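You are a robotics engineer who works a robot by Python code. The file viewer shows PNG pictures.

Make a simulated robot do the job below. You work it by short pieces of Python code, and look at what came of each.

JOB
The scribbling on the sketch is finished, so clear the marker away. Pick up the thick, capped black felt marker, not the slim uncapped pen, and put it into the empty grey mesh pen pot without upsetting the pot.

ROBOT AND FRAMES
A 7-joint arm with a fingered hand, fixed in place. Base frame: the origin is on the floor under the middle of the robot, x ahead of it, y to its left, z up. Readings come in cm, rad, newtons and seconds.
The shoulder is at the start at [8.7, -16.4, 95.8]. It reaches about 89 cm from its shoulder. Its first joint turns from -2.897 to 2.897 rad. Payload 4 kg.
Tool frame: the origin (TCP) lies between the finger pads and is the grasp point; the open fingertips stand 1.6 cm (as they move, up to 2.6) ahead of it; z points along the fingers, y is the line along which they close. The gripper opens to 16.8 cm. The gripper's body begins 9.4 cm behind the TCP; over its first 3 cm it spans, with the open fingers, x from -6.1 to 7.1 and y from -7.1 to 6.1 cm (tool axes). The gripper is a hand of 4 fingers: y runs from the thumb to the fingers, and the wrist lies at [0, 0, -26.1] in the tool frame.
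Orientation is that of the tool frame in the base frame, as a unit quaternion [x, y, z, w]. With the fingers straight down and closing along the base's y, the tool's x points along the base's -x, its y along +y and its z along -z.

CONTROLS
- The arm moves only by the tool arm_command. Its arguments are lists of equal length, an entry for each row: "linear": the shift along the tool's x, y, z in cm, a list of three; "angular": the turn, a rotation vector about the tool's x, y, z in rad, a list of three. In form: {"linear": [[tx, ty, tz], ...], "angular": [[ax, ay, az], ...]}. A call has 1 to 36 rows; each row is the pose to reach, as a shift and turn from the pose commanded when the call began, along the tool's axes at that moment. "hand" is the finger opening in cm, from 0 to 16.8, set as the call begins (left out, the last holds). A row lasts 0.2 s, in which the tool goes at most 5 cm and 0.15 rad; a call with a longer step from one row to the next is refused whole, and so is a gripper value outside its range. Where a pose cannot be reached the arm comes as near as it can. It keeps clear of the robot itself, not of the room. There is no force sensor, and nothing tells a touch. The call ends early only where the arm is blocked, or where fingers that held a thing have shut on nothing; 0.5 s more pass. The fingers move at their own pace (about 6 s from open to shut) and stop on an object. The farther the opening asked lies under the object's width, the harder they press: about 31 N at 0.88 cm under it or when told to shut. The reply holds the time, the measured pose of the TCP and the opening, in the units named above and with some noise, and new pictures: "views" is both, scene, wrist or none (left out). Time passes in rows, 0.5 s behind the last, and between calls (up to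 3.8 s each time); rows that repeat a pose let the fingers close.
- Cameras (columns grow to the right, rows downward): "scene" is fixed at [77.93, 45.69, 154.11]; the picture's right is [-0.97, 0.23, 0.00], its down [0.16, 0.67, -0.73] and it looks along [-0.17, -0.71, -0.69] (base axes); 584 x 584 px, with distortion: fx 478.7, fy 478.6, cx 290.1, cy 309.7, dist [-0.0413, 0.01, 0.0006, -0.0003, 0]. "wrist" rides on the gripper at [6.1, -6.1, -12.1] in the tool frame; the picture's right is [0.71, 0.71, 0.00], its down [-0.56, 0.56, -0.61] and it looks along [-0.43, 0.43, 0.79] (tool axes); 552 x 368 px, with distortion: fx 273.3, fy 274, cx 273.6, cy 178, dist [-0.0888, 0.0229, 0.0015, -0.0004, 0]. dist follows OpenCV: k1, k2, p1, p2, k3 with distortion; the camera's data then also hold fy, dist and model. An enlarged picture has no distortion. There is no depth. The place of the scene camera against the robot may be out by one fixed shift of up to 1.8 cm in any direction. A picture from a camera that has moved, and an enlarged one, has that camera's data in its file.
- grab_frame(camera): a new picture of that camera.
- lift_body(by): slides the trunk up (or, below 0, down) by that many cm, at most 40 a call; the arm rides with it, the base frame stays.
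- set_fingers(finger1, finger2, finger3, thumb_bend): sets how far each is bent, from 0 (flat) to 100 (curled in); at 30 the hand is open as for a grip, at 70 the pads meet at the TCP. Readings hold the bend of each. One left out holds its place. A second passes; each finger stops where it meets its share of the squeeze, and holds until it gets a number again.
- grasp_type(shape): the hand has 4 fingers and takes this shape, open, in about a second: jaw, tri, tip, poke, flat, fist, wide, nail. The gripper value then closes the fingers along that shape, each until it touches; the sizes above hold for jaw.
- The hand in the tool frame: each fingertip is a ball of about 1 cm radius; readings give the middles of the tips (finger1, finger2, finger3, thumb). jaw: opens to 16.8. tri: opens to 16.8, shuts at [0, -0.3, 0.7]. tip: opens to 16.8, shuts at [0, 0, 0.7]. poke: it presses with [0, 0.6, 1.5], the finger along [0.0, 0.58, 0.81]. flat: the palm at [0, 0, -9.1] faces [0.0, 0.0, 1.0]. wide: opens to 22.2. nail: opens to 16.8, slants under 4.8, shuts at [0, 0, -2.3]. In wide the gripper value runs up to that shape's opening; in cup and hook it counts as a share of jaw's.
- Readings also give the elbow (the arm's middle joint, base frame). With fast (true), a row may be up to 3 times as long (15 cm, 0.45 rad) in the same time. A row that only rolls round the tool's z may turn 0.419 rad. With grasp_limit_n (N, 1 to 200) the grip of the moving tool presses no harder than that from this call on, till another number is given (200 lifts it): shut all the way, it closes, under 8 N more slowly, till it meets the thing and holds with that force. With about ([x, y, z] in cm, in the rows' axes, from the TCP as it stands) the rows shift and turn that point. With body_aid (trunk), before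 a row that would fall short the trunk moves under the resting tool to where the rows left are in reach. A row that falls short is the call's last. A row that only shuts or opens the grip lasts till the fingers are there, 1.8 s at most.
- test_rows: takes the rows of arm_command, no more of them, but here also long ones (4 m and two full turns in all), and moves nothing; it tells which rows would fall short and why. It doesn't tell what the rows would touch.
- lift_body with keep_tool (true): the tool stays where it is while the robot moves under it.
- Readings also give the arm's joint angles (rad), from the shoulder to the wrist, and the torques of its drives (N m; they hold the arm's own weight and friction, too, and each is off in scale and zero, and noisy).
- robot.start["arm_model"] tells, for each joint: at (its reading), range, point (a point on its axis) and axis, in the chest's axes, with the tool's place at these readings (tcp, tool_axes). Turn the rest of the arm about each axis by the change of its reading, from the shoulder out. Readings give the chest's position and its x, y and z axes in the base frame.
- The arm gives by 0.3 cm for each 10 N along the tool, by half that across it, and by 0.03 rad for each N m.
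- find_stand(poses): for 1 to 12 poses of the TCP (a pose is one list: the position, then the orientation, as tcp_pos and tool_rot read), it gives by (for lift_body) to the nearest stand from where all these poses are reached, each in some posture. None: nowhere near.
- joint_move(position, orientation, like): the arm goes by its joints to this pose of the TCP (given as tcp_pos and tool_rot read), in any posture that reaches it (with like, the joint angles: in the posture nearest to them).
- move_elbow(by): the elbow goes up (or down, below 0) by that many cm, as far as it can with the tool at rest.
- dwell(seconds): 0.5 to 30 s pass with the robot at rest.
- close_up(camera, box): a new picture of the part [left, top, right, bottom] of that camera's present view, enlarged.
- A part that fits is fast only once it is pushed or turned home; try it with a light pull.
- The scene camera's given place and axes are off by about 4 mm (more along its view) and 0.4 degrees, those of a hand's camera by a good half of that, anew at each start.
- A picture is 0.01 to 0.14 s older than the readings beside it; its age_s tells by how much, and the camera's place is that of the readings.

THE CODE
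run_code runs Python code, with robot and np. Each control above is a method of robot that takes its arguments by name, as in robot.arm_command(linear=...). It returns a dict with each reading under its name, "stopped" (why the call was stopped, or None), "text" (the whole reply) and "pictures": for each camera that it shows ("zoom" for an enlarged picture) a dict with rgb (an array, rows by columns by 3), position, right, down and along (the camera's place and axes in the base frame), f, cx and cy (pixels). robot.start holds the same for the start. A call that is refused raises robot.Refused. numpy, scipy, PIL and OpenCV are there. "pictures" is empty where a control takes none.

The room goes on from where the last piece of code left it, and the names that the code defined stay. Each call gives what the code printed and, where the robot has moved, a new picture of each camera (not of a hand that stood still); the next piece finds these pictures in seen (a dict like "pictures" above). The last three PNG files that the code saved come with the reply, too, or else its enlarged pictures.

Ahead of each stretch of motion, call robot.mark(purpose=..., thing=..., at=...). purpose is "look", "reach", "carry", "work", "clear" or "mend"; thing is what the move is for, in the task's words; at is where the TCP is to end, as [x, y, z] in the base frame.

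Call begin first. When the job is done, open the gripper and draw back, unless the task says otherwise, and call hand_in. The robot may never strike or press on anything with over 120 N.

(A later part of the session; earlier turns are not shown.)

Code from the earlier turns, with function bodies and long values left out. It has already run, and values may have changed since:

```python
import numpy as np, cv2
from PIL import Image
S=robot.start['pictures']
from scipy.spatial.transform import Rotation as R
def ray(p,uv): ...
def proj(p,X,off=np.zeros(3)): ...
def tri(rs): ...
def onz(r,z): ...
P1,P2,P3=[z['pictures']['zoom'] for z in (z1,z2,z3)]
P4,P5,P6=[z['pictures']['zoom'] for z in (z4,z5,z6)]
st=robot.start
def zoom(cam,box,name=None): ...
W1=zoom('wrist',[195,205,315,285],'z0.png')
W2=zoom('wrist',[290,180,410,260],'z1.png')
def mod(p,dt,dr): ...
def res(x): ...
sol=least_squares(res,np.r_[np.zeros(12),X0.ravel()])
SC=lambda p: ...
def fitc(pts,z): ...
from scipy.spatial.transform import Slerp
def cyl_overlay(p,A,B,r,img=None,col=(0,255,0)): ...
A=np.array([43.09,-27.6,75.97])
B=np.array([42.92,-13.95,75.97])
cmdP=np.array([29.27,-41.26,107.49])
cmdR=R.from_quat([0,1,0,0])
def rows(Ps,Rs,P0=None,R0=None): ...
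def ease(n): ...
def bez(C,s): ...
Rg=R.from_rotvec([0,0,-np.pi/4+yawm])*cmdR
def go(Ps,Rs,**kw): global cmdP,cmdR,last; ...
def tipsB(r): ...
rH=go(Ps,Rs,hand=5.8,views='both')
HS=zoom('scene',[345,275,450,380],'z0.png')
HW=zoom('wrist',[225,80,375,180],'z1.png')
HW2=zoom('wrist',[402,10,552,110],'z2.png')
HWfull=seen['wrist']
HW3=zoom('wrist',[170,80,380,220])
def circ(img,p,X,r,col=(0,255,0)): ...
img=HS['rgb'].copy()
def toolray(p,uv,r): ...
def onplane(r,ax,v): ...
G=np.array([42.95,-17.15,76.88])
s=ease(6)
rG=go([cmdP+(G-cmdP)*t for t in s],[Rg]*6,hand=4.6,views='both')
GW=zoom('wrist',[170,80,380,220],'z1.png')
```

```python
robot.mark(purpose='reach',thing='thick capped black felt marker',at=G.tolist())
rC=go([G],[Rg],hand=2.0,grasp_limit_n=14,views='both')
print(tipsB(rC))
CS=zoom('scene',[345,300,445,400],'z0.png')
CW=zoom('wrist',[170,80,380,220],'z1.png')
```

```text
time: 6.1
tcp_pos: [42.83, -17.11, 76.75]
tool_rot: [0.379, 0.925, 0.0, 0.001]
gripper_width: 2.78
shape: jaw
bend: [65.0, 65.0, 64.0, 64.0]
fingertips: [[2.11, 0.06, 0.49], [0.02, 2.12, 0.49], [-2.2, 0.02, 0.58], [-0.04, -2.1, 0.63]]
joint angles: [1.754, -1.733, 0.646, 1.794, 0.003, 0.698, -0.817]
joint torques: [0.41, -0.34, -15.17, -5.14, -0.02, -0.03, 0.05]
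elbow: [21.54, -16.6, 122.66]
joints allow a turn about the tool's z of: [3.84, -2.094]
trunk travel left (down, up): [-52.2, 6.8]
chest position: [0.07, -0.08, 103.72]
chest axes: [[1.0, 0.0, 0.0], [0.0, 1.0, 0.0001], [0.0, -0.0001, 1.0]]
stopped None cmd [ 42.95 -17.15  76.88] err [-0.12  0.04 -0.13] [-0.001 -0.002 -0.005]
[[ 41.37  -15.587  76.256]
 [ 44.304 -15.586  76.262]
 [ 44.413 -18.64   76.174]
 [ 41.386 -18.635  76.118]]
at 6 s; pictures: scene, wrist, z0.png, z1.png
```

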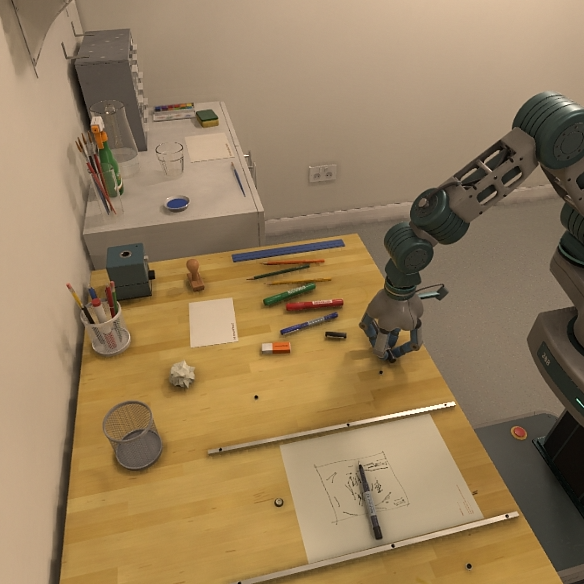

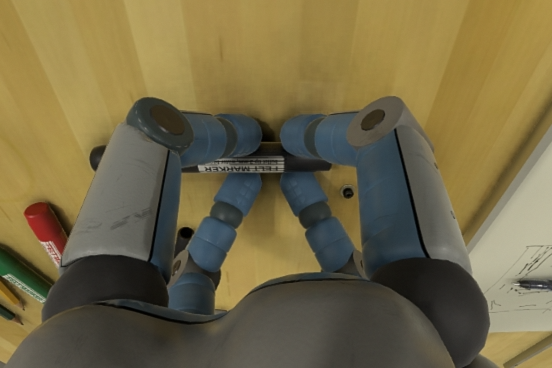

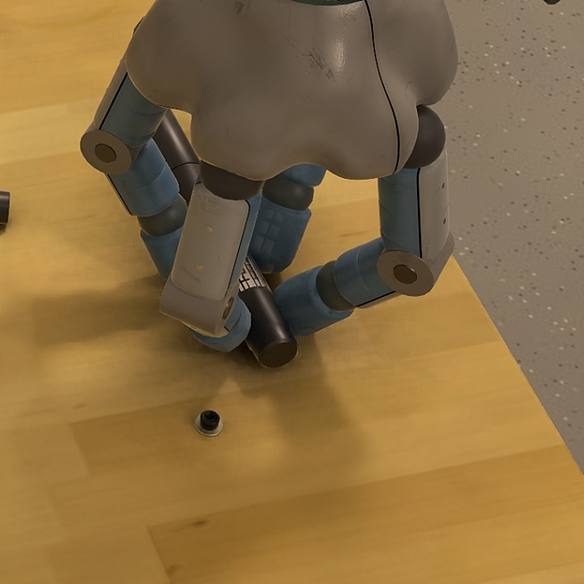

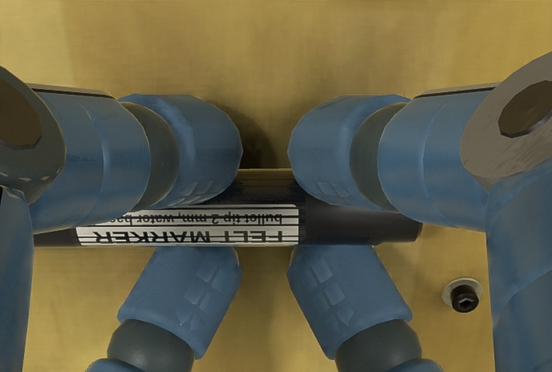

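```python
L=G+[0,0,4.0]
robot.mark(purpose='carry',thing='thick capped black felt marker',at=L.tolist())
rL=go([G+(L-G)*t for t in ease(5)],[Rg]*5,views='both')
LS=zoom('scene',[345,285,445,385],'z0.png')
LW=zoom('wrist',[70,70,350,250],'z1.png')
```

```text
time: 7.4
tcp_pos: [43.11, -17.11, 80.81]
tool_rot: [0.379, 0.925, 0.0, 0.001]
gripper_width: 2.79
shape: jaw
bend: [65.0, 65.0, 64.0, 64.0]
fingertips: [[2.11, 0.06, 0.49], [0.02, 2.12, 0.49], [-2.2, 0.02, 0.58], [0.0, -2.0, 0.51]]
joint angles: [1.768, -1.749, 0.559, 1.772, 0.003, 0.808, -0.815]
joint torques: [-0.08, 0.12, -14.61, -5.86, -0.1, 0.06, 0.03]
elbow: [19.82, -16.41, 123.9]
joints allow a turn about the tool's z of: [3.84, -2.094]
trunk travel left (down, up): [-52.2, 6.8]
chest position: [0.06, -0.08, 103.67]
chest axes: [[1.0, 0.0, 0.0001], [0.0, 1.0, 0.0001], [-0.0001, -0.0001, 1.0]]
stopped None cmd [ 42.95 -17.15  80.88] err [ 0.16  0.04 -0.07] [-0.001 -0.002 -0.005]
at 7 s; pictures: scene, wrist, z0.png, z1.png
```

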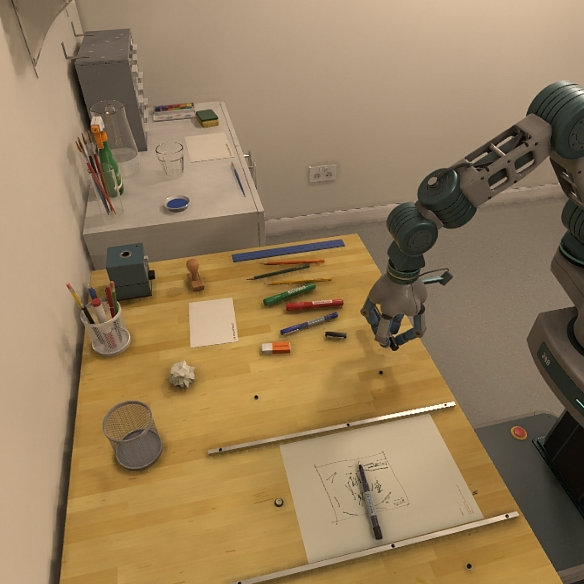

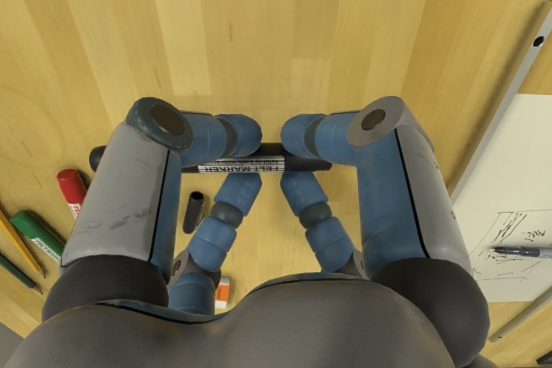

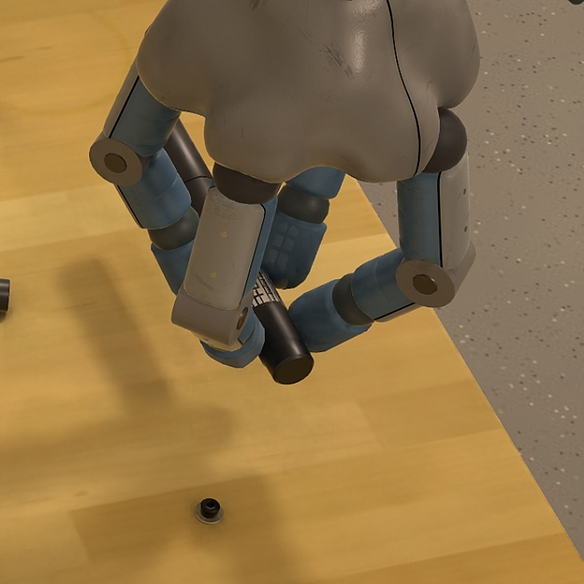

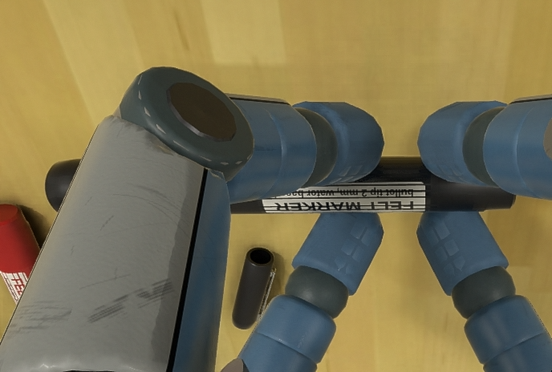

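```python
print('knuckle',onplane(toolray(SC(LS),(425,283),rL),1,1.3),onplane(toolray(seen['wrist'],(373,120),rL),1,-1.3))
print('tail',onplane(toolray(SC(LS),(293,372),rL),2,0.87),'cap',onplane(toolray(LW,(46,184),rL),2,0.87))
u=np.array([1,1,0])/np.sqrt(2)
POT=np.array([95.07,-5.35]);ZR=84.55
t=np.linspace(0,2*np.pi,180);rim=np.c_[POT[0]+3.97*np.cos(t),POT[1]+3.97*np.sin(t),np.full_like(t,ZR-0.15)]
def handpts(rt,rk):
    P=[];Rr=[]
    for d in ([1,0],[0,1],[-1,0],[0,-1]):
        d=np.array(d);T=np.r_[d*rt,0.6];K=np.r_[d*rk,-4.7];Bs=np.r_[d*4.5,-10]
        for s in np.linspace(0,1,14):P.append(T+(K-T)*s);Rr.append(min(1.0+s,1.2))
        P.append(K);Rr.append(1.75)
        for s in np.linspace(0,1,10):P.append(K+(Bs-K)*s);Rr.append(1.4)
    return np.array(P),np.array(Rr)
def clr(P,Q,rt=3.0,rk=6.3):
    h,r=handpts(rt,rk);h=P+Q.apply(h)
    return (np.linalg.norm(h[:,None]-rim[None],axis=2).min(1)-r-0.25).min()
def Rpot(deg):return R.from_rotvec([0,-(np.pi/2-np.radians(deg)),0])*R.from_rotvec([0,0,-3*np.pi/4])*R.from_quat([0,1,0,0])
mb=-10.35*u+[0,0,.87];mt=3.2*u+[0,0,.87]
for deg in (10,15,18,20,22,25,28):
    Q=Rpot(deg)
    for dx in (0,0.5,1,1.5):
        for z in np.arange(86,92,0.05):
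            P=np.r_[POT+[dx,0],z]
            if clr(P,Q)>0.6:break
        b=P+Q.apply(mb);tp=P+Q.apply(mt);c=b+(tp-b)*(ZR-b[2])/(tp[2]-b[2])
        print(deg,dx,'z %.2f bottom z %.2f x %.2f, at rim x %.2f'%(z,b[2]-.8*np.sin(np.radians(deg)),b[0]-POT[0],c[0]-POT[0]))
```

```text
knuckle [ 5.897  1.3   -4.742] [ 5.773 -1.3   -4.529]
tail [2.435 2.193 0.87 ] cap [-7.783 -7.747  0.87 ]
10 0 z 89.35 bottom z 78.87 x -0.94, at rim x 0.04
10 0.5 z 89.45 bottom z 78.97 x -0.44, at rim x 0.52
10 1 z 89.50 bottom z 79.02 x 0.06, at rim x 1.01
10 1.5 z 89.70 bottom z 79.22 x 0.56, at rim x 1.48
15 0 z 89.10 bottom z 78.67 x -1.84, at rim x -0.32
15 0.5 z 89.15 bottom z 78.72 x -1.34, at rim x 0.17
15 1 z 89.20 bottom z 78.77 x -0.84, at rim x 0.65
15 1.5 z 89.25 bottom z 78.82 x -0.34, at rim x 1.14
18 0 z 88.95 bottom z 78.59 x -2.37, at rim x -0.51
18 0.5 z 88.95 bottom z 78.59 x -1.87, at rim x -0.01
18 1 z 89.00 bottom z 78.64 x -1.37, at rim x 0.47
18 1.5 z 89.05 bottom z 78.69 x -0.87, at rim x 0.95
20 0 z 88.85 bottom z 78.55 x -2.72, at rim x -0.64
20 0.5 z 88.85 bottom z 78.55 x -2.22, at rim x -0.14
20 1 z 88.90 bottom z 78.60 x -1.72, at rim x 0.34
20 1.5 z 88.90 bottom z 78.60 x -1.22, at rim x 0.84
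22 0 z 88.75 bottom z 78.53 x -3.07, at rim x -0.76
22 0.5 z 88.75 bottom z 78.53 x -2.57, at rim x -0.26
22 1 z 88.75 bottom z 78.53 x -2.07, at rim x 0.24
22 1.5 z 88.75 bottom z 78.53 x -1.57, at rim x 0.74
25 0 z 88.60 bottom z 78.51 x -3.59, at rim x -0.93
25 0.5 z 88.60 bottom z 78.51 x -3.09, at rim x -0.43
25 1 z 88.60 bottom z 78.51 x -2.59, at rim x 0.07
25 1.5 z 88.60 bottom z 78.51 x -2.09, at rim x 0.57
28 0 z 88.45 bottom z 78.53 x -4.09, at rim x -1.09
28 0.5 z 88.45 bottom z 78.53 x -3.59, at rim x -0.59
28 1 z 88.45 bottom z 78.53 x -3.09, at rim x -0.09
28 1.5 z 88.40 bottom z 78.48 x -2.59, at rim x 0.44
at 7 s; pictures: none, as the robot has not moved
```

```python
Rp=Rpot(18)
HP=np.r_[POT+[1.4,0],97.3]
s=ease(26);sl=Slerp([0,1],R.concatenate([cmdR,Rp]))
Ps=[bez([cmdP,cmdP+[5,1,15],HP+[-17,-2,4],HP],t) for t in s];Rs=[sl(t) for t in s]
bot=np.array([p+q.apply(mb) for p,q in zip(Ps,Rs)])
print(bot[::2]);print('max step',np.linalg.norm(np.diff(Ps,axis=0),axis=1).max())
near=np.linalg.norm(bot[:,:2]-POT,axis=1)<8
tr=robot.test_rows(**rows(Ps,Rs));print(tr['text'])
assert 'every row is in reach' in tr['text'] and bot[near,2].min()>86.5 and bot[:,2].min()>79.5
robot.mark(purpose='carry',thing='thick capped black felt marker',at=HP.tolist())
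rP=go(Ps,Rs,views='both')
PS=zoom('scene',[55,325,205,475],'z0.png')
PW=zoom('wrist',[0,50,330,270],'z1.png')
```

```text
[[ 43.087 -27.485  80.137]
 [ 43.228 -27.341  81.109]
 [ 43.885 -26.893  82.836]
 [ 45.641 -25.899  84.944]
 [ 49.015 -24.158  87.006]
 [ 54.21  -21.63   88.657]
 [ 60.973 -18.49   89.673]
 [ 68.636 -15.1    90.003]
 [ 76.306 -11.884  89.746]
 [ 83.127  -9.198  89.102]
 [ 88.487  -7.231  88.319]
 [ 92.089  -5.998  87.634]
 [ 93.877  -5.42   87.24 ]]
max step 4.10665395789241
every row is in reach
fingertips at the last pose, as now bent (base frame): [[97.4, -3.9, 98.5], [97.4, -6.8, 98.5], [96.6, -6.9, 95.6], [96.5, -3.9, 95.8]]
time: 11.4
tcp_pos: [76.16, -9.19, 97.94]
tool_rot: [0.69, 0.583, 0.396, 0.164]
gripper_width: 1.92
shape: jaw
bend: [65.0, 65.0, 65.0, 65.0]
fingertips: [[1.8, 0.0, 0.73], [-0.03, 1.93, 0.74], [-1.91, -0.03, 0.78], [0.03, -1.87, 0.72]]
joint angles: [1.414, -1.395, 0.744, 1.171, -0.271, 0.356, 0.36]
joint torques: [0.79, -0.68, -19.24, -7.62, -0.17, -1.4, 0.04]
elbow: [28.99, -16.91, 120.34]
joints allow a turn about the tool's z of: [2.618, -3.316]
trunk travel left (down, up): [-52.2, 6.8]
chest position: [0.05, 0.09, 103.84]
chest axes: [[1.0, 0.0, 0.0], [0.0, 1.0, 0.0001], [0.0, -0.0001, 1.0]]
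stopped in row 16: the held thing left the tool; the commanded pose is now the measured one
stopped stopped in row 16: the held thing left the tool; the commanded pose is now the measured one cmd [96.47 -5.35 97.3 ] err [-20.31  -3.84   0.64] [-0.328  0.324  0.452]
at 11 s; pictures: scene, wrist, z0.png, z1.png
```

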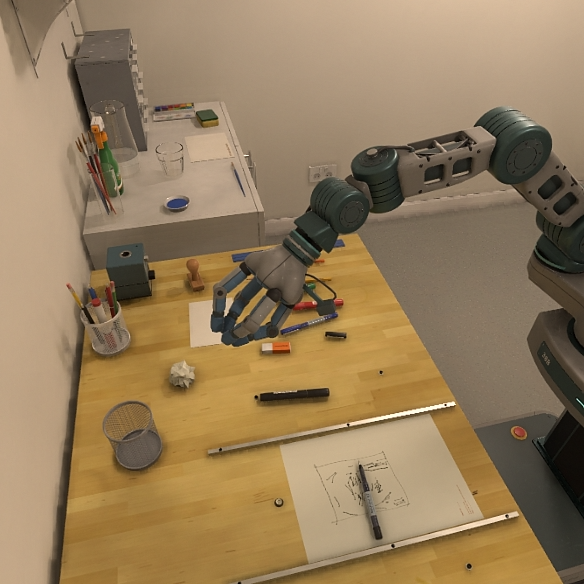

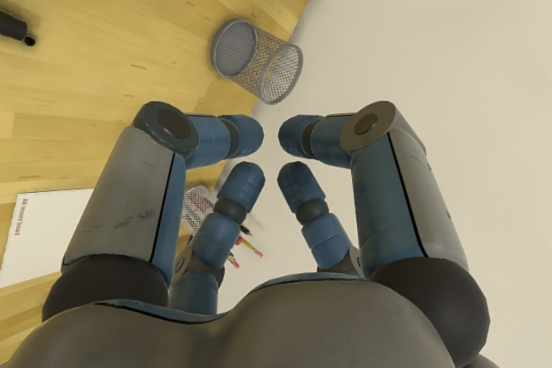

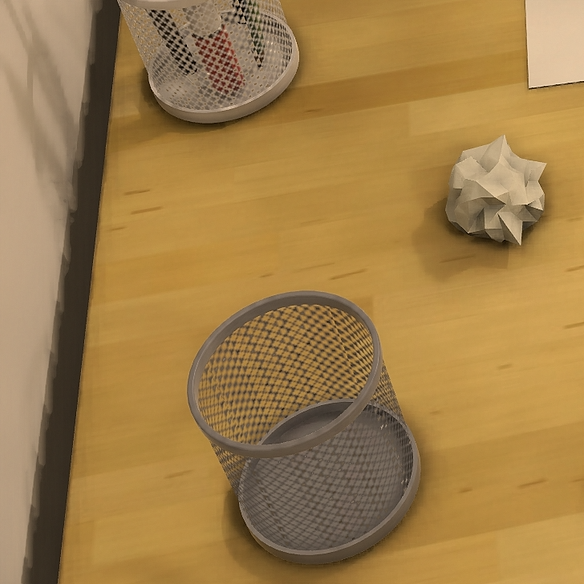

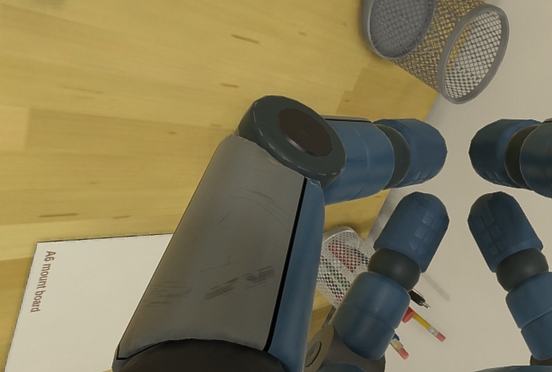

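```python
cmdP=np.array(rP['tcp_pos']);cmdR=R.from_quat(rP['tool_rot'])
MS=zoom('scene',[240,345,340,445],'z0.png')
MW=zoom('wrist',[0,0,120,80],'z1.png')
PW2=zoom('wrist',[185,10,335,110],'z2.png')
```

```text
at 11 s; pictures: z0.png, z1.png, z2.png
```

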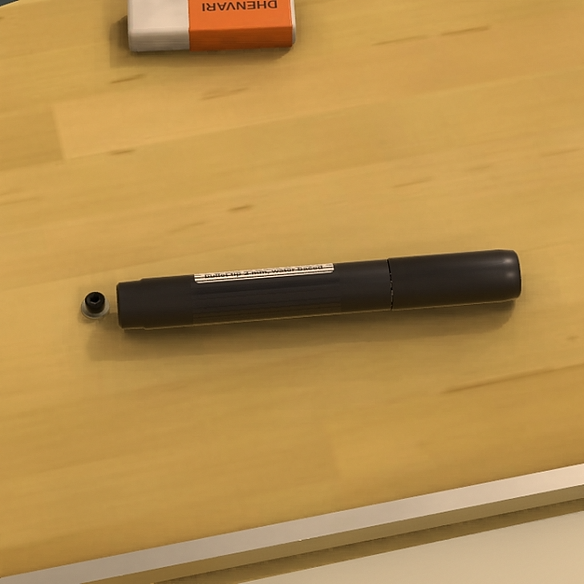

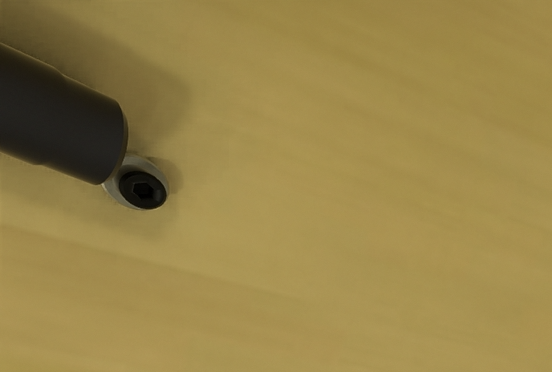

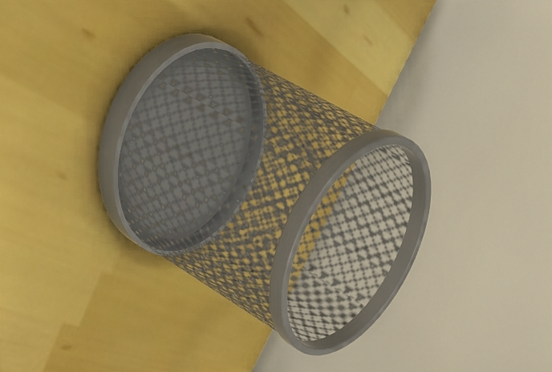

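```python
def rewarp(p,f=1400,cx=950,cy=330,size=(1400,440)):
    s=f/p['f'];M=np.array([[s,0,cx-s*p['cx']],[0,s,cy-s*p['cy']]])
    return cv2.warpAffine(p['rgb'],M,size,flags=cv2.INTER_CUBIC)
a,b,c=rewarp(GW),rewarp(CW),rewarp(LW)
g=lambda im:(255*(im/255.)**0.6).astype(np.uint8)
Image.fromarray(g(np.vstack([a,b,c]))).save('z0.png')
for n,im in (('pre',a),('closed',b),('lifted',c)):
    col=im[120:360,935:950].astype(float).mean((1,2));d=np.gradient(col)
    print(n,[(i+120,round(d[i],1)) for i in range(1,len(d)-1) if abs(d[i])>3 and abs(d[i])>=abs(d[i-1]) and abs(d[i])>abs(d[i+1])])
wa=rC['pictures']['wrist']['rgb'][90:230,70:350];wb=rL['pictures']['wrist']['rgb'][90:230,70:350]
Image.fromarray(g(np.vstack([wa,wb]))).resize((1120,1120),Image.BICUBIC).save('z1.png')
for z in (75.85,):
    T=onz(ray(SC(MS),(119,305)),z);C=onz(ray(SC(MS),(519,273.5)),z);print(T,C,np.linalg.norm(T-C))
print(tri([ray(SC(MS),(95,304)),ray(MW,(136,182)),ray(W1,(191,220))]))
print(tri([ray(SC(MS),(119,305)),ray(MW,(111,142))]))
```

```text
pre [(142, np.float64(-3.2)), (146, np.float64(20.5)), (149, np.float64(-15.2)), (215, np.float64(31.6)), (220, np.float64(-38.8)), (225, np.float64(35.2)), (229, np.float64(-4.3)), (231, np.float64(3.1)), (236, np.float64(-29.9)), (242, np.float64(26.3)), (246, np.float64(-9.1)), (249, np.float64(25.4)), (254, np.float64(-49.1)), (258, np.float64(41.8)), (268, np.float64(-3.7)), (274, np.float64(9.2)), (277, np.float64(-38.3)), (282, np.float64(39.1)), (288, np.float64(-44.9)), (291, np.float64(46.0)), (295, np.float64(-24.1)), (301, np.float64(-9.1))]
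closed [(142, np.float64(-4.0)), (146, np.float64(23.6)), (149, np.float64(-13.6)), (166, np.float64(-3.2)), (209, np.float64(-4.4)), (217, np.float64(32.1)), (223, np.float64(-30.7)), (227, np.float64(33.5)), (234, np.float64(6.6)), (237, np.float64(-25.3)), (245, np.float64(23.4)), (252, np.float64(13.6)), (257, np.float64(-37.6)), (260, np.float64(43.6)), (276, np.float64(6.6)), (280, np.float64(-37.2)), (283, np.float64(33.9)), (290, np.float64(-38.8)), (293, np.float64(47.2)), (297, np.float64(-20.0)), (301, np.float64(-19.1)), (305, np.float64(3.1))]
lifted [(143, np.float64(6.3)), (147, np.float64(-16.3)), (211, np.float64(-3.1)), (217, np.float64(31.4)), (222, np.float64(-28.4)), (228, np.float64(27.9)), (231, np.float64(-7.7)), (233, np.float64(5.7)), (238, np.float64(-21.8)), (245, np.float64(19.9)), (252, np.float64(21.1)), (256, np.float64(-32.8)), (261, np.float64(39.6)), (264, np.float64(-7.7)), (269, np.float64(-5.4)), (274, np.float64(6.2)), (279, np.float64(-27.0)), (284, np.float64(30.2)), (288, np.float64(-33.0)), (293, np.float64(34.3)), (296, np.float64(-17.6)), (299, np.float64(5.4))]
[ 71.649 -11.34   75.85 ] [58.137 -9.467 75.85 ] 13.641965158041376
(array([ 72.437, -11.982,  75.27 ]), [np.float64(0.05267953465688081), np.float64(0.13251941850555157), np.float64(0.15541652237219683)])
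(array([ 71.674, -11.079,  76.197]), [np.float64(0.009989265414293395), np.float64(0.009989265414299703)])
at 11 s; pictures: z0.png, z1.png
```

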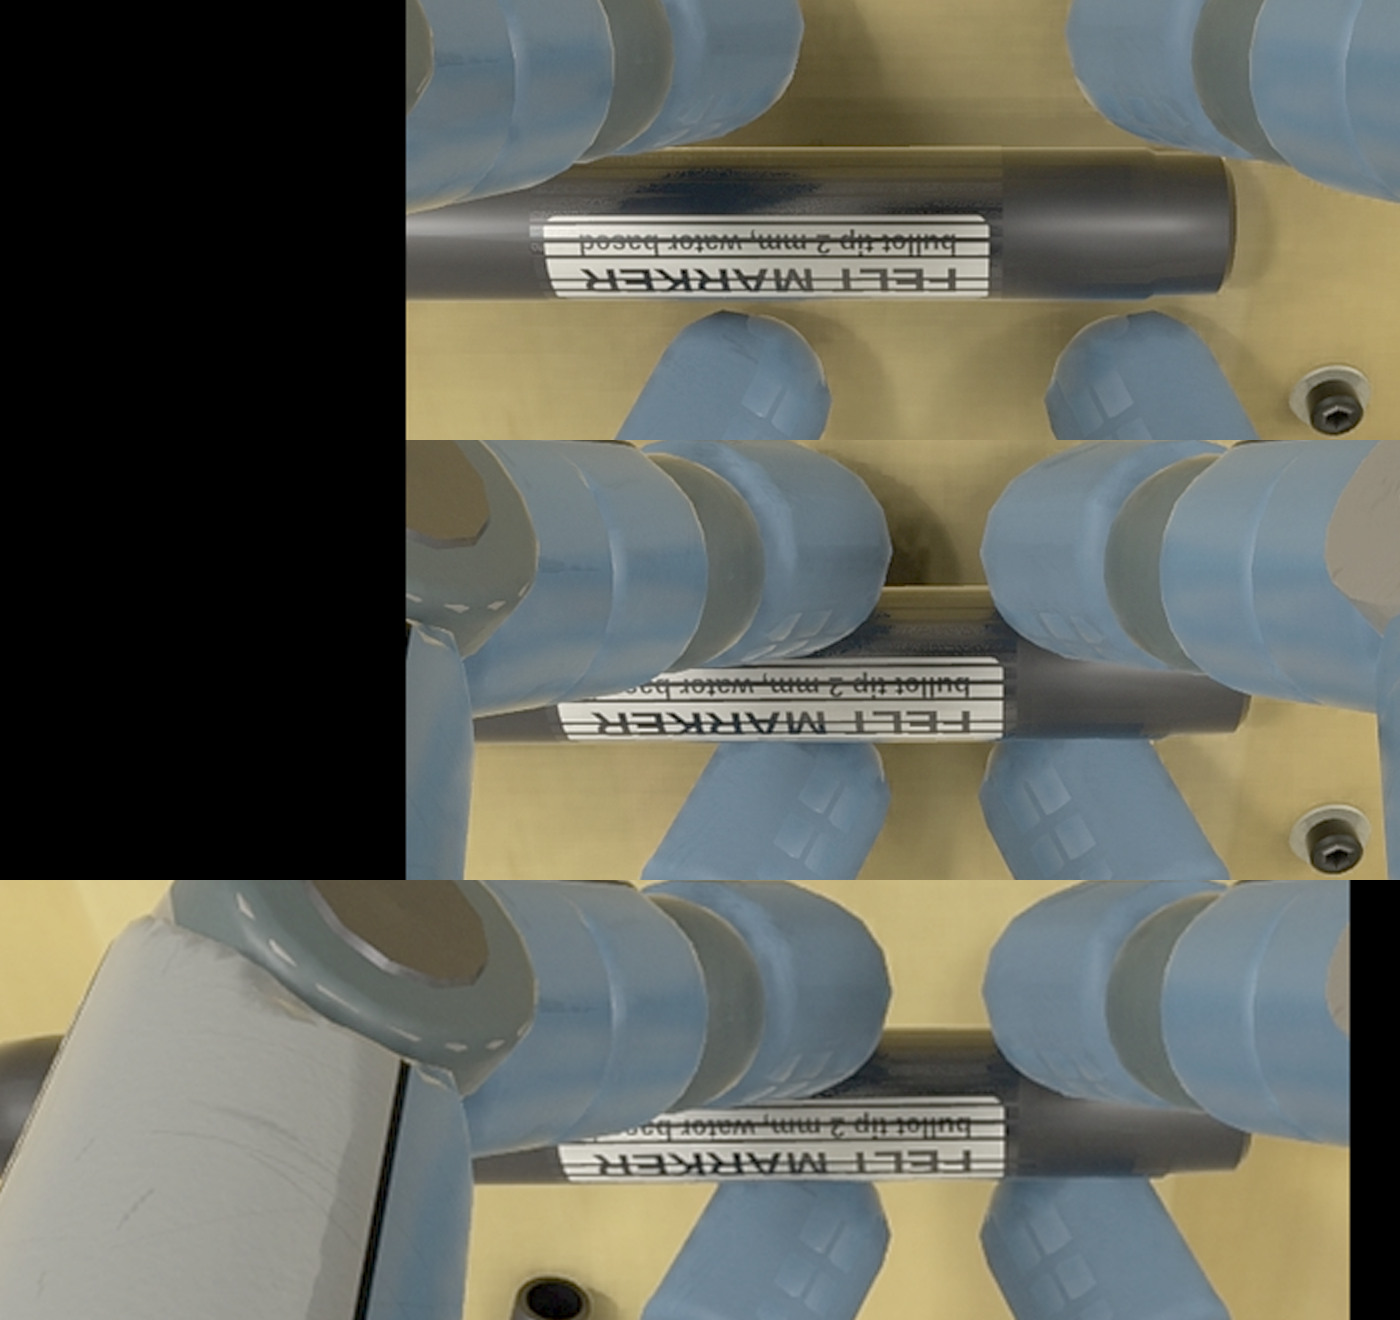

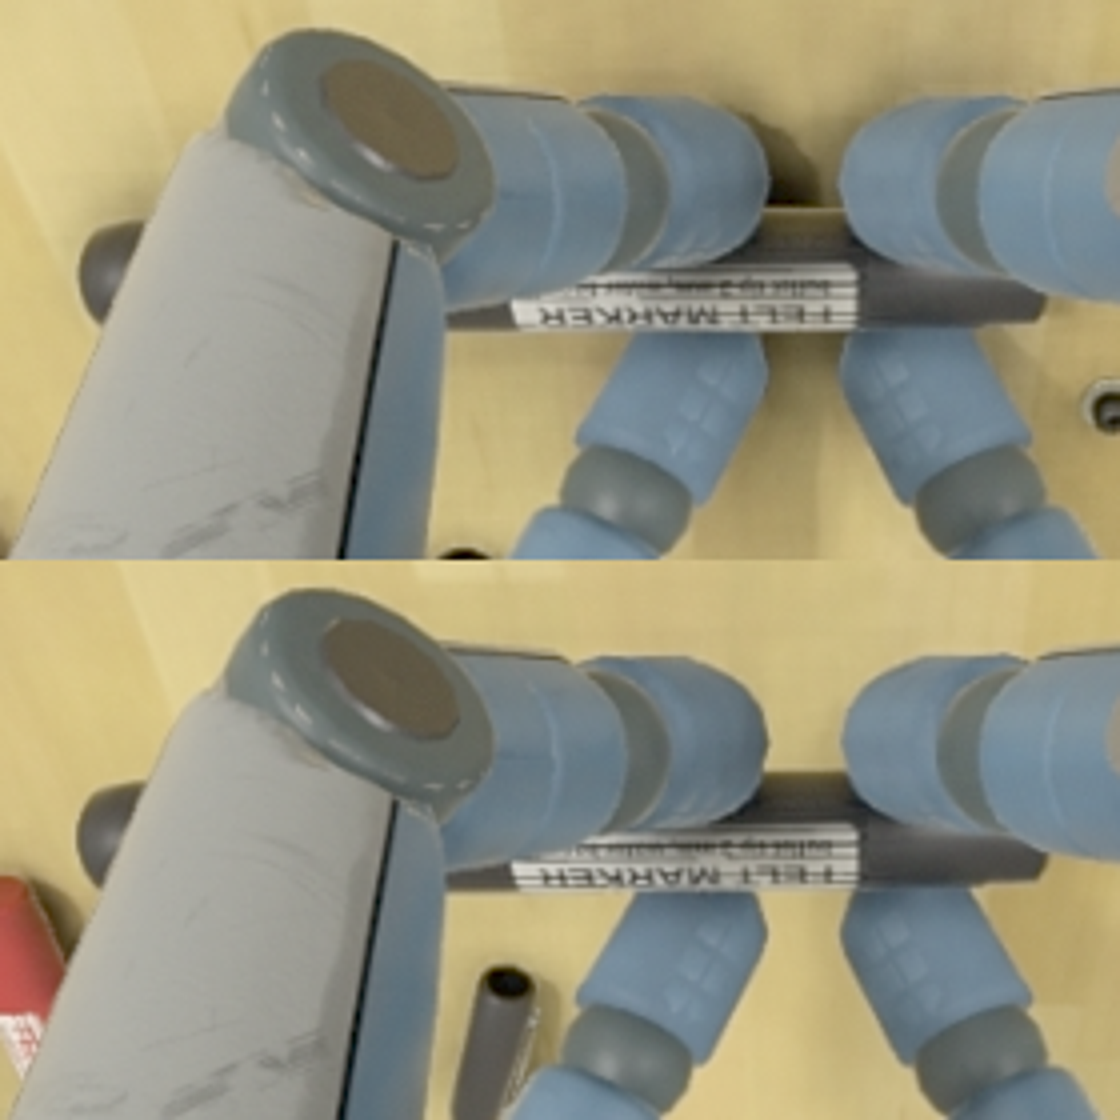

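```python
def go(Ps,Rs,**kw):
    global cmdP,cmdR,last
    last=robot.arm_command(**rows(Ps,Rs),**kw)
    cmdP=np.array(Ps[-1],float);cmdR=Rs[-1]
    print(last['text']);print('cmd',cmdP,'err',np.array(last['tcp_pos'])-cmdP,(R.from_quat(last['tool_rot'])*cmdR.inv()).as_rotvec())
    if last['stopped']:
        print('STOPPED',last['stopped']);cmdP=np.array(last['tcp_pos']);cmdR=R.from_quat(last['tool_rot'])
    return last
MS2=zoom('scene',[240,345,340,445]);print('change',np.abs(cv2.blur(MS2['rgb'],(5,5)).astype(int)-cv2.blur(MS['rgb'],(5,5))).max())
T=onz(ray(SC(MS),(119,305)),75.97);C=onz(ray(SC(MS),(519,273.5)),75.97)
ax=(T-C)/np.linalg.norm(T-C);yaw2=np.arctan2(ax[1],ax[0])
Rg2=R.from_rotvec([0,0,-3*np.pi/4+yaw2])*R.from_quat([0,1,0,0])
G2=T-3.4*ax;G2[2]=76.6;H2=G2+[0,0,3.2]
s=ease(14);sl=Slerp([0,1],R.concatenate([cmdR,Rg2]))
Ps=[bez([cmdP,H2+[0,0,9],H2],t) for t in s];Rs=[sl(min(1,t*1.05)) for t in s]
tr=robot.test_rows(**rows(Ps+[G2,G2+[0,0,4],HP,np.r_[POT+[0.6,0],88.7]],Rs+[Rg2,Rg2,Rp,Rp]));print(tr['text'],G2,np.degrees(yaw2))
assert 'every row is in reach' in tr['text']
robot.mark(purpose='mend',thing='thick capped black felt marker',at=H2.tolist())
rH2=go(Ps,Rs,hand=4.8,views='both')
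HS2=zoom('scene',[205,310,345,450]);HW4=zoom('wrist',[70,50,370,250])
img=HW4['rgb'].copy()
for t in tipsB(rH2):circ(img,HW4,t,0.95)
Image.fromarray(cyl_overlay(HW4,C,T,0.84,img)).resize((1104,744)).save('z0.png')
img=HS2['rgb'].copy()
for t in tipsB(rH2):circ(img,SC(HS2),t,0.95)
Image.fromarray(cyl_overlay(SC(HS2),C,T,0.84,img)).resize((1000,1000)).save('z1.png')
```

```text
change 2
every row is in reach
fingertips at the last pose, as now bent (base frame): [[96.8, -4.0, 89.8], [96.8, -6.7, 89.8], [95.9, -6.7, 87.2], [95.9, -4.0, 87.2]] [ 68.292 -10.786  76.6  ] -7.895007282795687
time: 14.4
tcp_pos: [68.25, -10.71, 79.84]
tool_rot: [0.948, 0.319, -0.002, -0.001]
gripper_width: 4.68
shape: jaw
bend: [59.0, 59.0, 59.0, 59.0]
fingertips: [[3.31, -0.01, 0.7], [0.07, 3.34, 0.74], [-3.27, 0.01, 0.68], [-0.06, -3.31, 0.64]]
joint angles: [0.892, -0.934, 1.03, 0.96, -0.002, 1.155, 0.965]
joint torques: [0.61, -0.47, -19.97, -6.35, 0.03, -0.12, 0.01]
elbow: [40.67, -12.03, 114.25]
joints allow a turn about the tool's z of: [2.094, -3.84]
trunk travel left (down, up): [-52.2, 6.8]
chest position: [0.07, 0.1, 103.89]
chest axes: [[1.0, 0.0, -0.0002], [0.0, 1.0, 0.0], [0.0002, 0.0, 1.0]]
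cmd [ 68.292 -10.786  79.8  ] err [-0.042  0.076  0.04 ] [0.001 0.004 0.002]
at 14 s; pictures: scene, wrist, z0.png, z1.png
```

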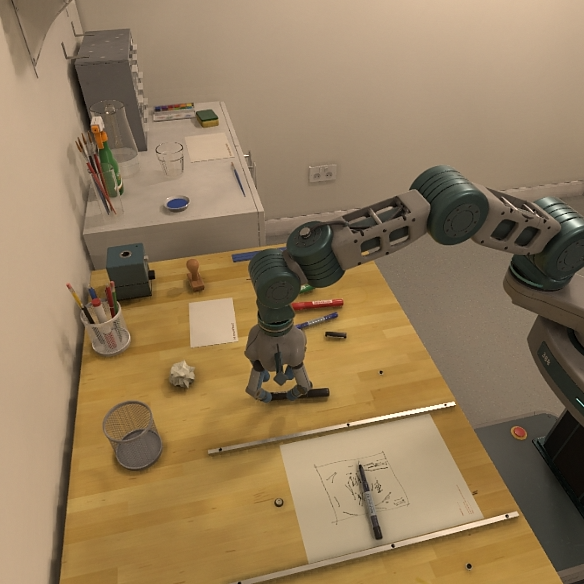

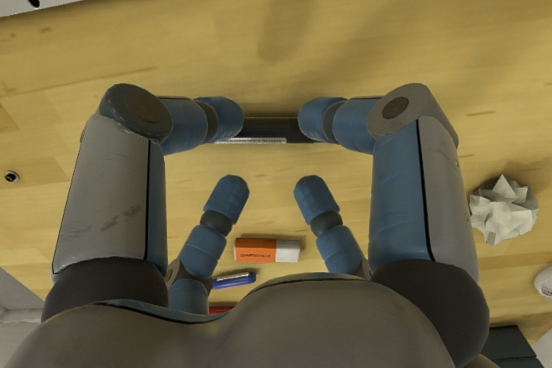

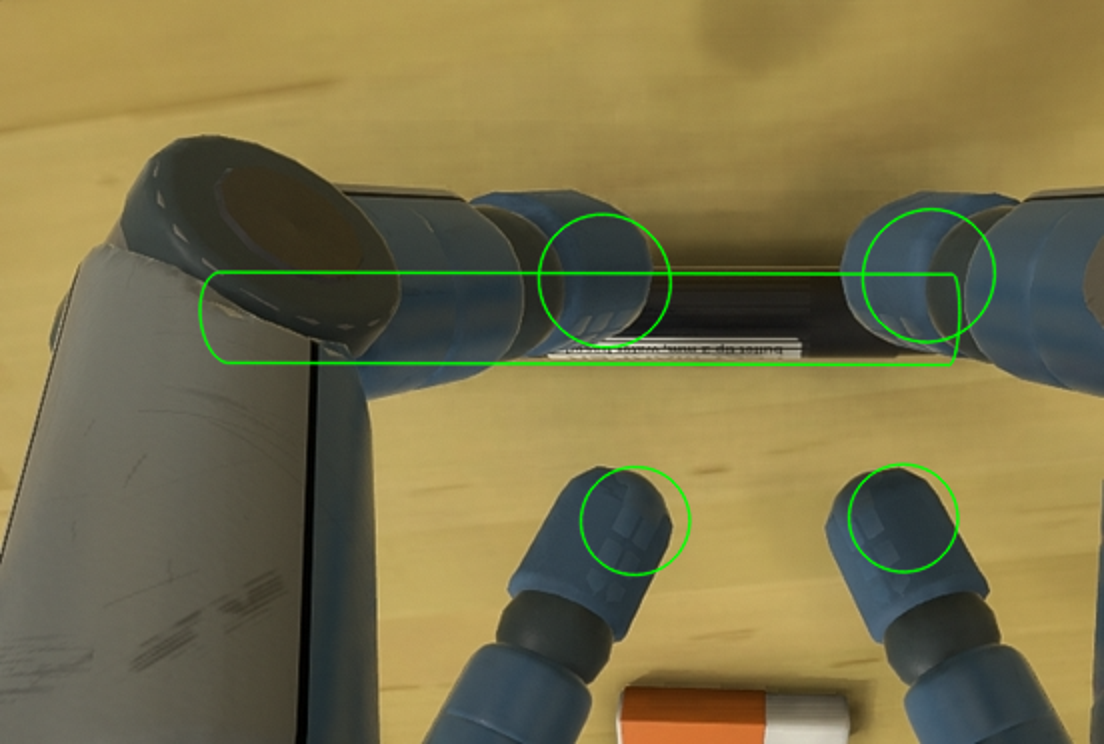

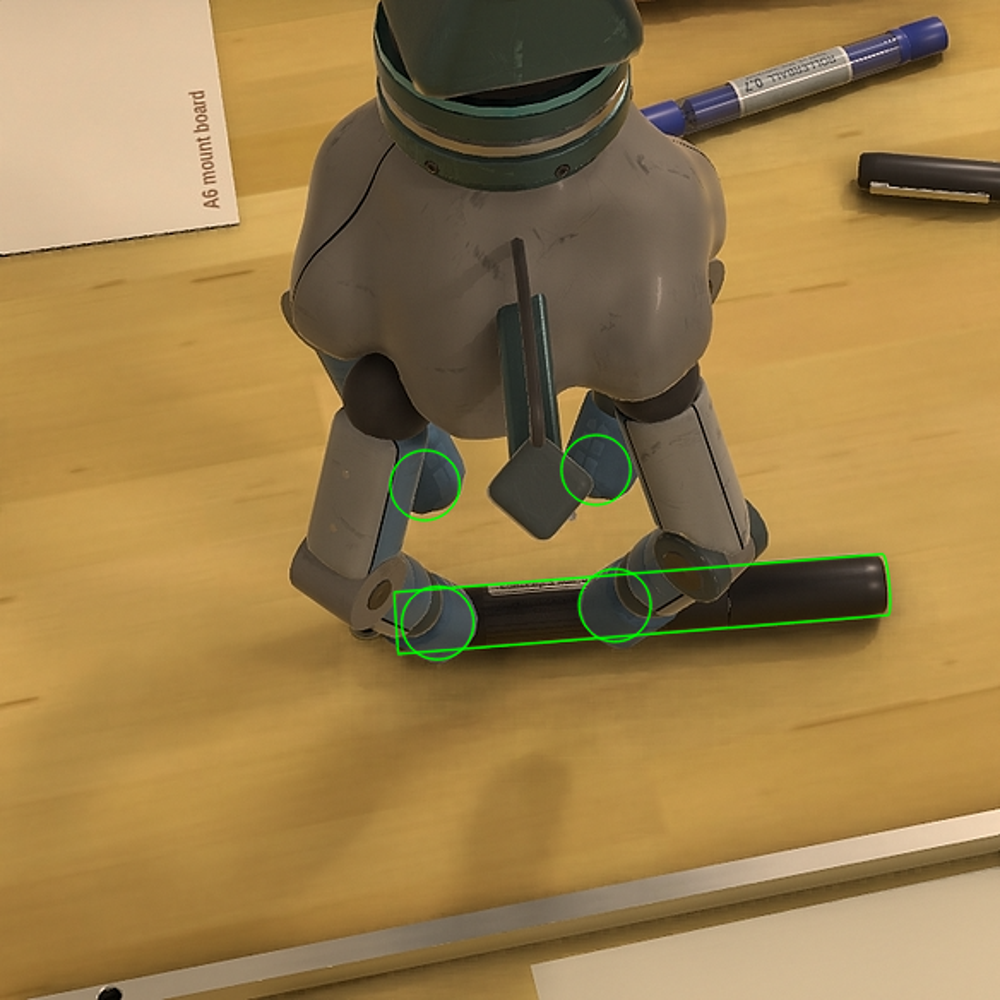

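```python
G2=np.array([68.3,-10.78,76.55])
robot.mark(purpose='mend',thing='thick capped black felt marker',at=G2.tolist())
rG2=go([cmdP+(G2-cmdP)*t for t in ease(6)],[Rg2]*6,views='both')
print(tipsB(rG2))
GS2=zoom('scene',[235,340,335,440],'z0.png')
GW2=zoom('wrist',[170,80,380,220],'z1.png')
```

```text
time: 15.8
tcp_pos: [68.35, -10.82, 76.74]
tool_rot: [0.948, 0.319, -0.001, 0.0]
gripper_width: 4.72
shape: jaw
bend: [59.0, 59.0, 59.0, 59.0]
fingertips: [[3.31, -0.01, 0.7], [0.07, 3.34, 0.74], [-3.27, 0.01, 0.68], [-0.06, -3.31, 0.64]]
joint angles: [0.885, -0.923, 1.084, 0.969, 0.0, 1.089, 0.96]
joint torques: [0.0, 0.26, -17.1, -5.44, -0.01, -0.08, 0.01]
elbow: [41.39, -11.97, 113.21]
joints allow a turn about the tool's z of: [2.094, -3.84]
trunk travel left (down, up): [-52.2, 6.8]
chest position: [-0.04, -0.11, 103.82]
chest axes: [[1.0, -0.0001, 0.0003], [0.0001, 1.0, 0.0], [-0.0003, 0.0, 1.0]]
cmd [ 68.3  -10.78  76.55] err [ 0.05 -0.04  0.19] [-0.001  0.002  0.002]
[[ 70.979  -8.811  76.034]
 [ 70.424 -13.439  75.998]
 [ 65.75  -12.805  76.066]
 [ 66.3    -8.22   76.102]]
at 16 s; pictures: scene, wrist, z0.png, z1.png
```

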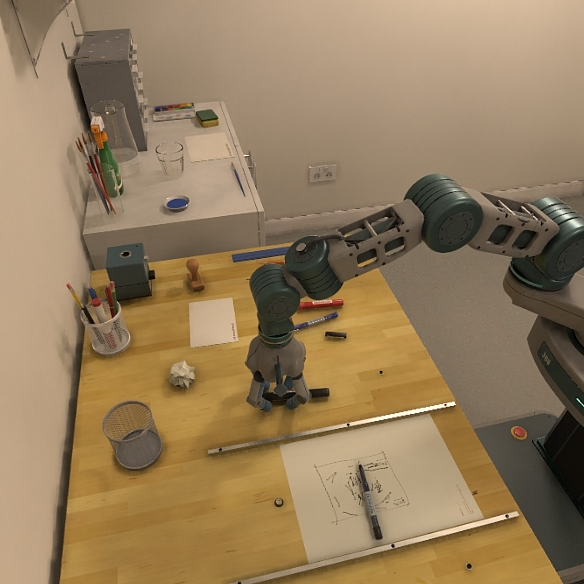

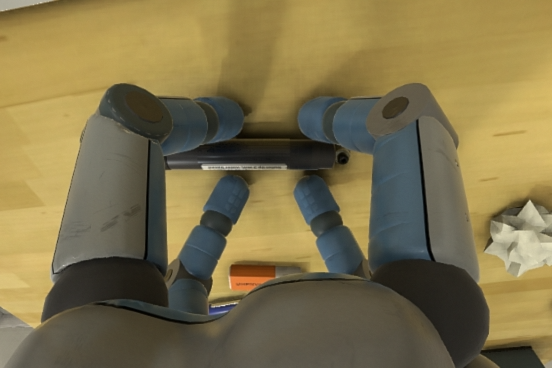

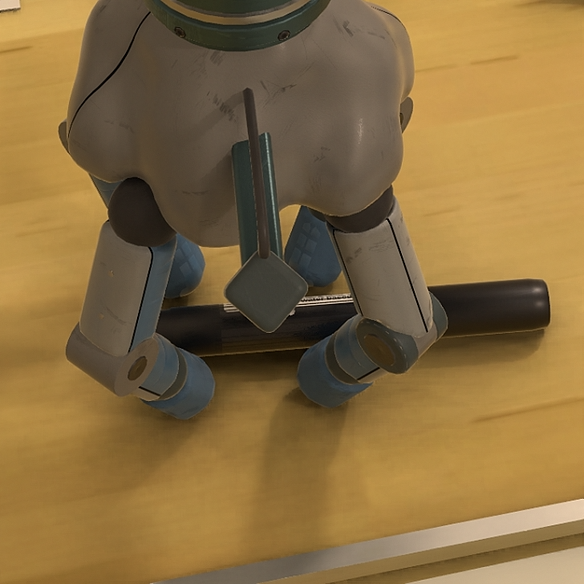

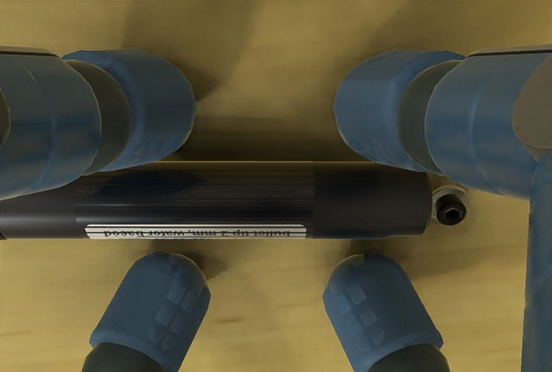

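```python
robot.mark(purpose='mend',thing='thick capped black felt marker',at=G2.tolist())
rC2=go([G2],[Rg2],hand=0,grasp_limit_n=10,views='both')
print(tipsB(rC2))
CS2=zoom('scene',[235,340,335,440],'z0.png')
CW2=zoom('wrist',[170,80,380,220],'z1.png')
CW2b=zoom('wrist',[60,120,165,190],'z2.png')
```

```text
time: 17.5
tcp_pos: [68.24, -10.77, 76.81]
tool_rot: [0.948, 0.318, -0.002, -0.001]
gripper_width: 2.79
shape: jaw
bend: [65.0, 64.0, 64.0, 64.0]
fingertips: [[1.95, -0.02, 0.67], [0.01, 2.23, 0.6], [-2.16, -0.05, 0.6], [-0.04, -2.1, 0.69]]
joint angles: [0.885, -0.922, 1.086, 0.969, 0.0, 1.089, 0.96]
joint torques: [0.48, -0.5, -18.44, -5.81, -0.15, -0.42, 0.06]
elbow: [41.39, -11.97, 113.21]
joints allow a turn about the tool's z of: [2.094, -3.84]
trunk travel left (down, up): [-52.2, 6.8]
chest position: [-0.03, -0.11, 103.8]
chest axes: [[1.0, -0.0001, 0.0002], [0.0001, 1.0, 0.0], [-0.0002, 0.0, 1.0]]
cmd [ 68.3  -10.78  76.55] err [-0.06  0.01  0.26] [ 0.001  0.004 -0.   ]
[[ 69.781  -9.578  76.134]
 [ 69.59  -12.543  76.203]
 [ 66.484 -12.032  76.217]
 [ 66.939  -9.118  76.127]]
at 18 s; pictures: scene, wrist, z0.png, z1.png, z2.png
```

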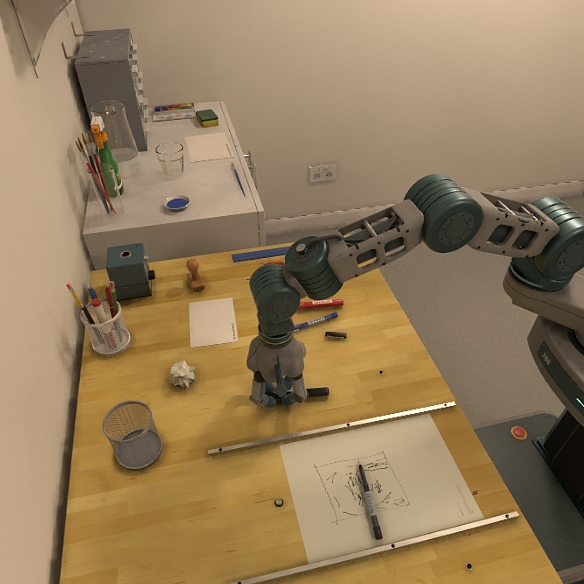

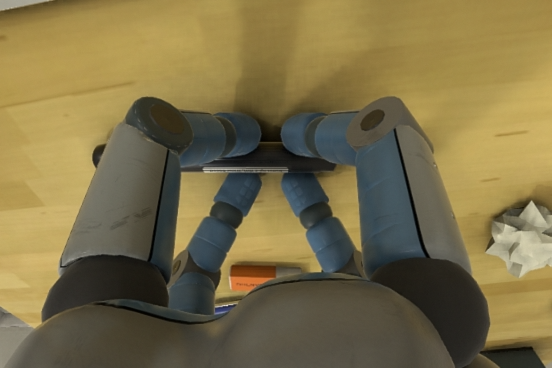

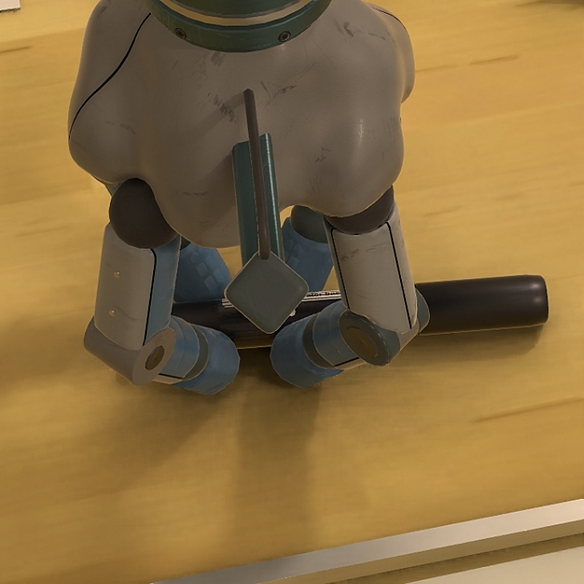

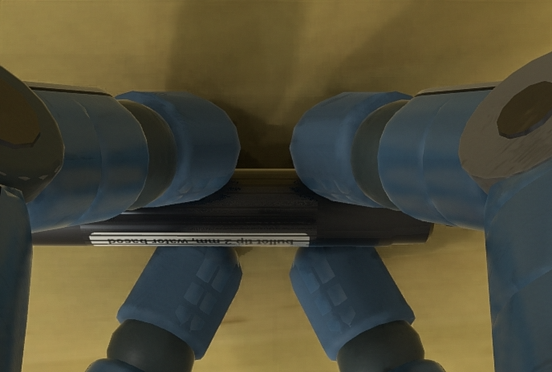

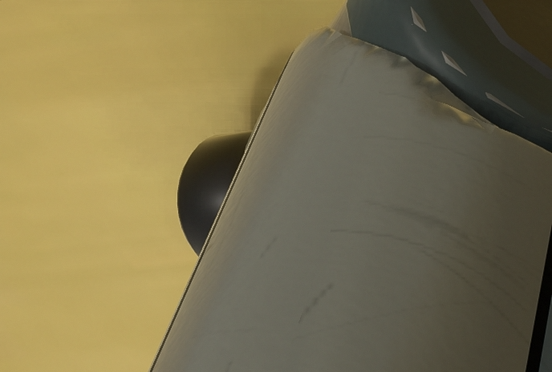

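```python
mb=-10.2*u+[0,0,.85];mt=3.4*u+[0,0,.85]
b0=cmdP+cmdR.apply(mb);sl2=Slerp([0,1],R.concatenate([Rg2,Rp]))
b1=np.array([66,-8.5,80.5])
s=ease(15)
Rs=[sl2(0.55*t**1.5) for t in s]
Ps=[bez([b0,b0+[0,0,3],b1],t)-q.apply(mb) for t,q in zip(s,Rs)]
print(np.array(Ps)[::2])
tr=robot.test_rows(**rows(Ps,Rs));assert 'every row is in reach' in tr['text']
robot.mark(purpose='carry',thing='thick capped black felt marker',at=Ps[-1].tolist())
rM=go(Ps,Rs,views='both')
MWa=zoom('wrist',[170,80,380,220]);MWb=zoom('wrist',[60,120,165,190])
Image.fromarray(g(np.vstack([np.hstack([CW2b['rgb'],CW2['rgb']]),np.hstack([MWb['rgb'],MWa['rgb']])]))).save('z0.png')
```

```text
[[ 68.3   -10.779  76.623]
 [ 68.354 -10.751  77.32 ]
 [ 68.688 -10.635  78.851]
 [ 69.498 -10.381  81.072]
 [ 70.707  -9.998  83.554]
 [ 71.983  -9.571  85.734]
 [ 72.94   -9.235  87.166]
 [ 73.293  -9.108  87.655]]
time: 21.0
tcp_pos: [73.37, -9.08, 87.78]
tool_rot: [0.881, 0.33, 0.312, 0.13]
gripper_width: 2.71
shape: jaw
bend: [65.0, 64.0, 64.0, 64.0]
fingertips: [[1.95, -0.02, 0.67], [0.01, 2.23, 0.6], [-2.16, -0.05, 0.6], [-0.04, -2.1, 0.69]]
joint angles: [1.339, -1.525, 0.798, 1.321, 0.15, 0.342, 0.939]
joint torques: [0.83, 0.08, -19.25, -7.23, 0.16, -1.03, 0.04]
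elbow: [30.93, -12.02, 119.62]
joints allow a turn about the tool's z of: [2.094, -3.84]
trunk travel left (down, up): [-52.2, 6.8]
chest position: [-0.0, -0.11, 103.77]
chest axes: [[1.0, 0.0, -0.0001], [0.0, 1.0, 0.0], [0.0001, 0.0, 1.0]]
cmd [73.293 -9.108 87.655] err [0.077 0.028 0.125] [-0.002  0.002  0.   ]
at 21 s; pictures: scene, wrist, z0.png
```

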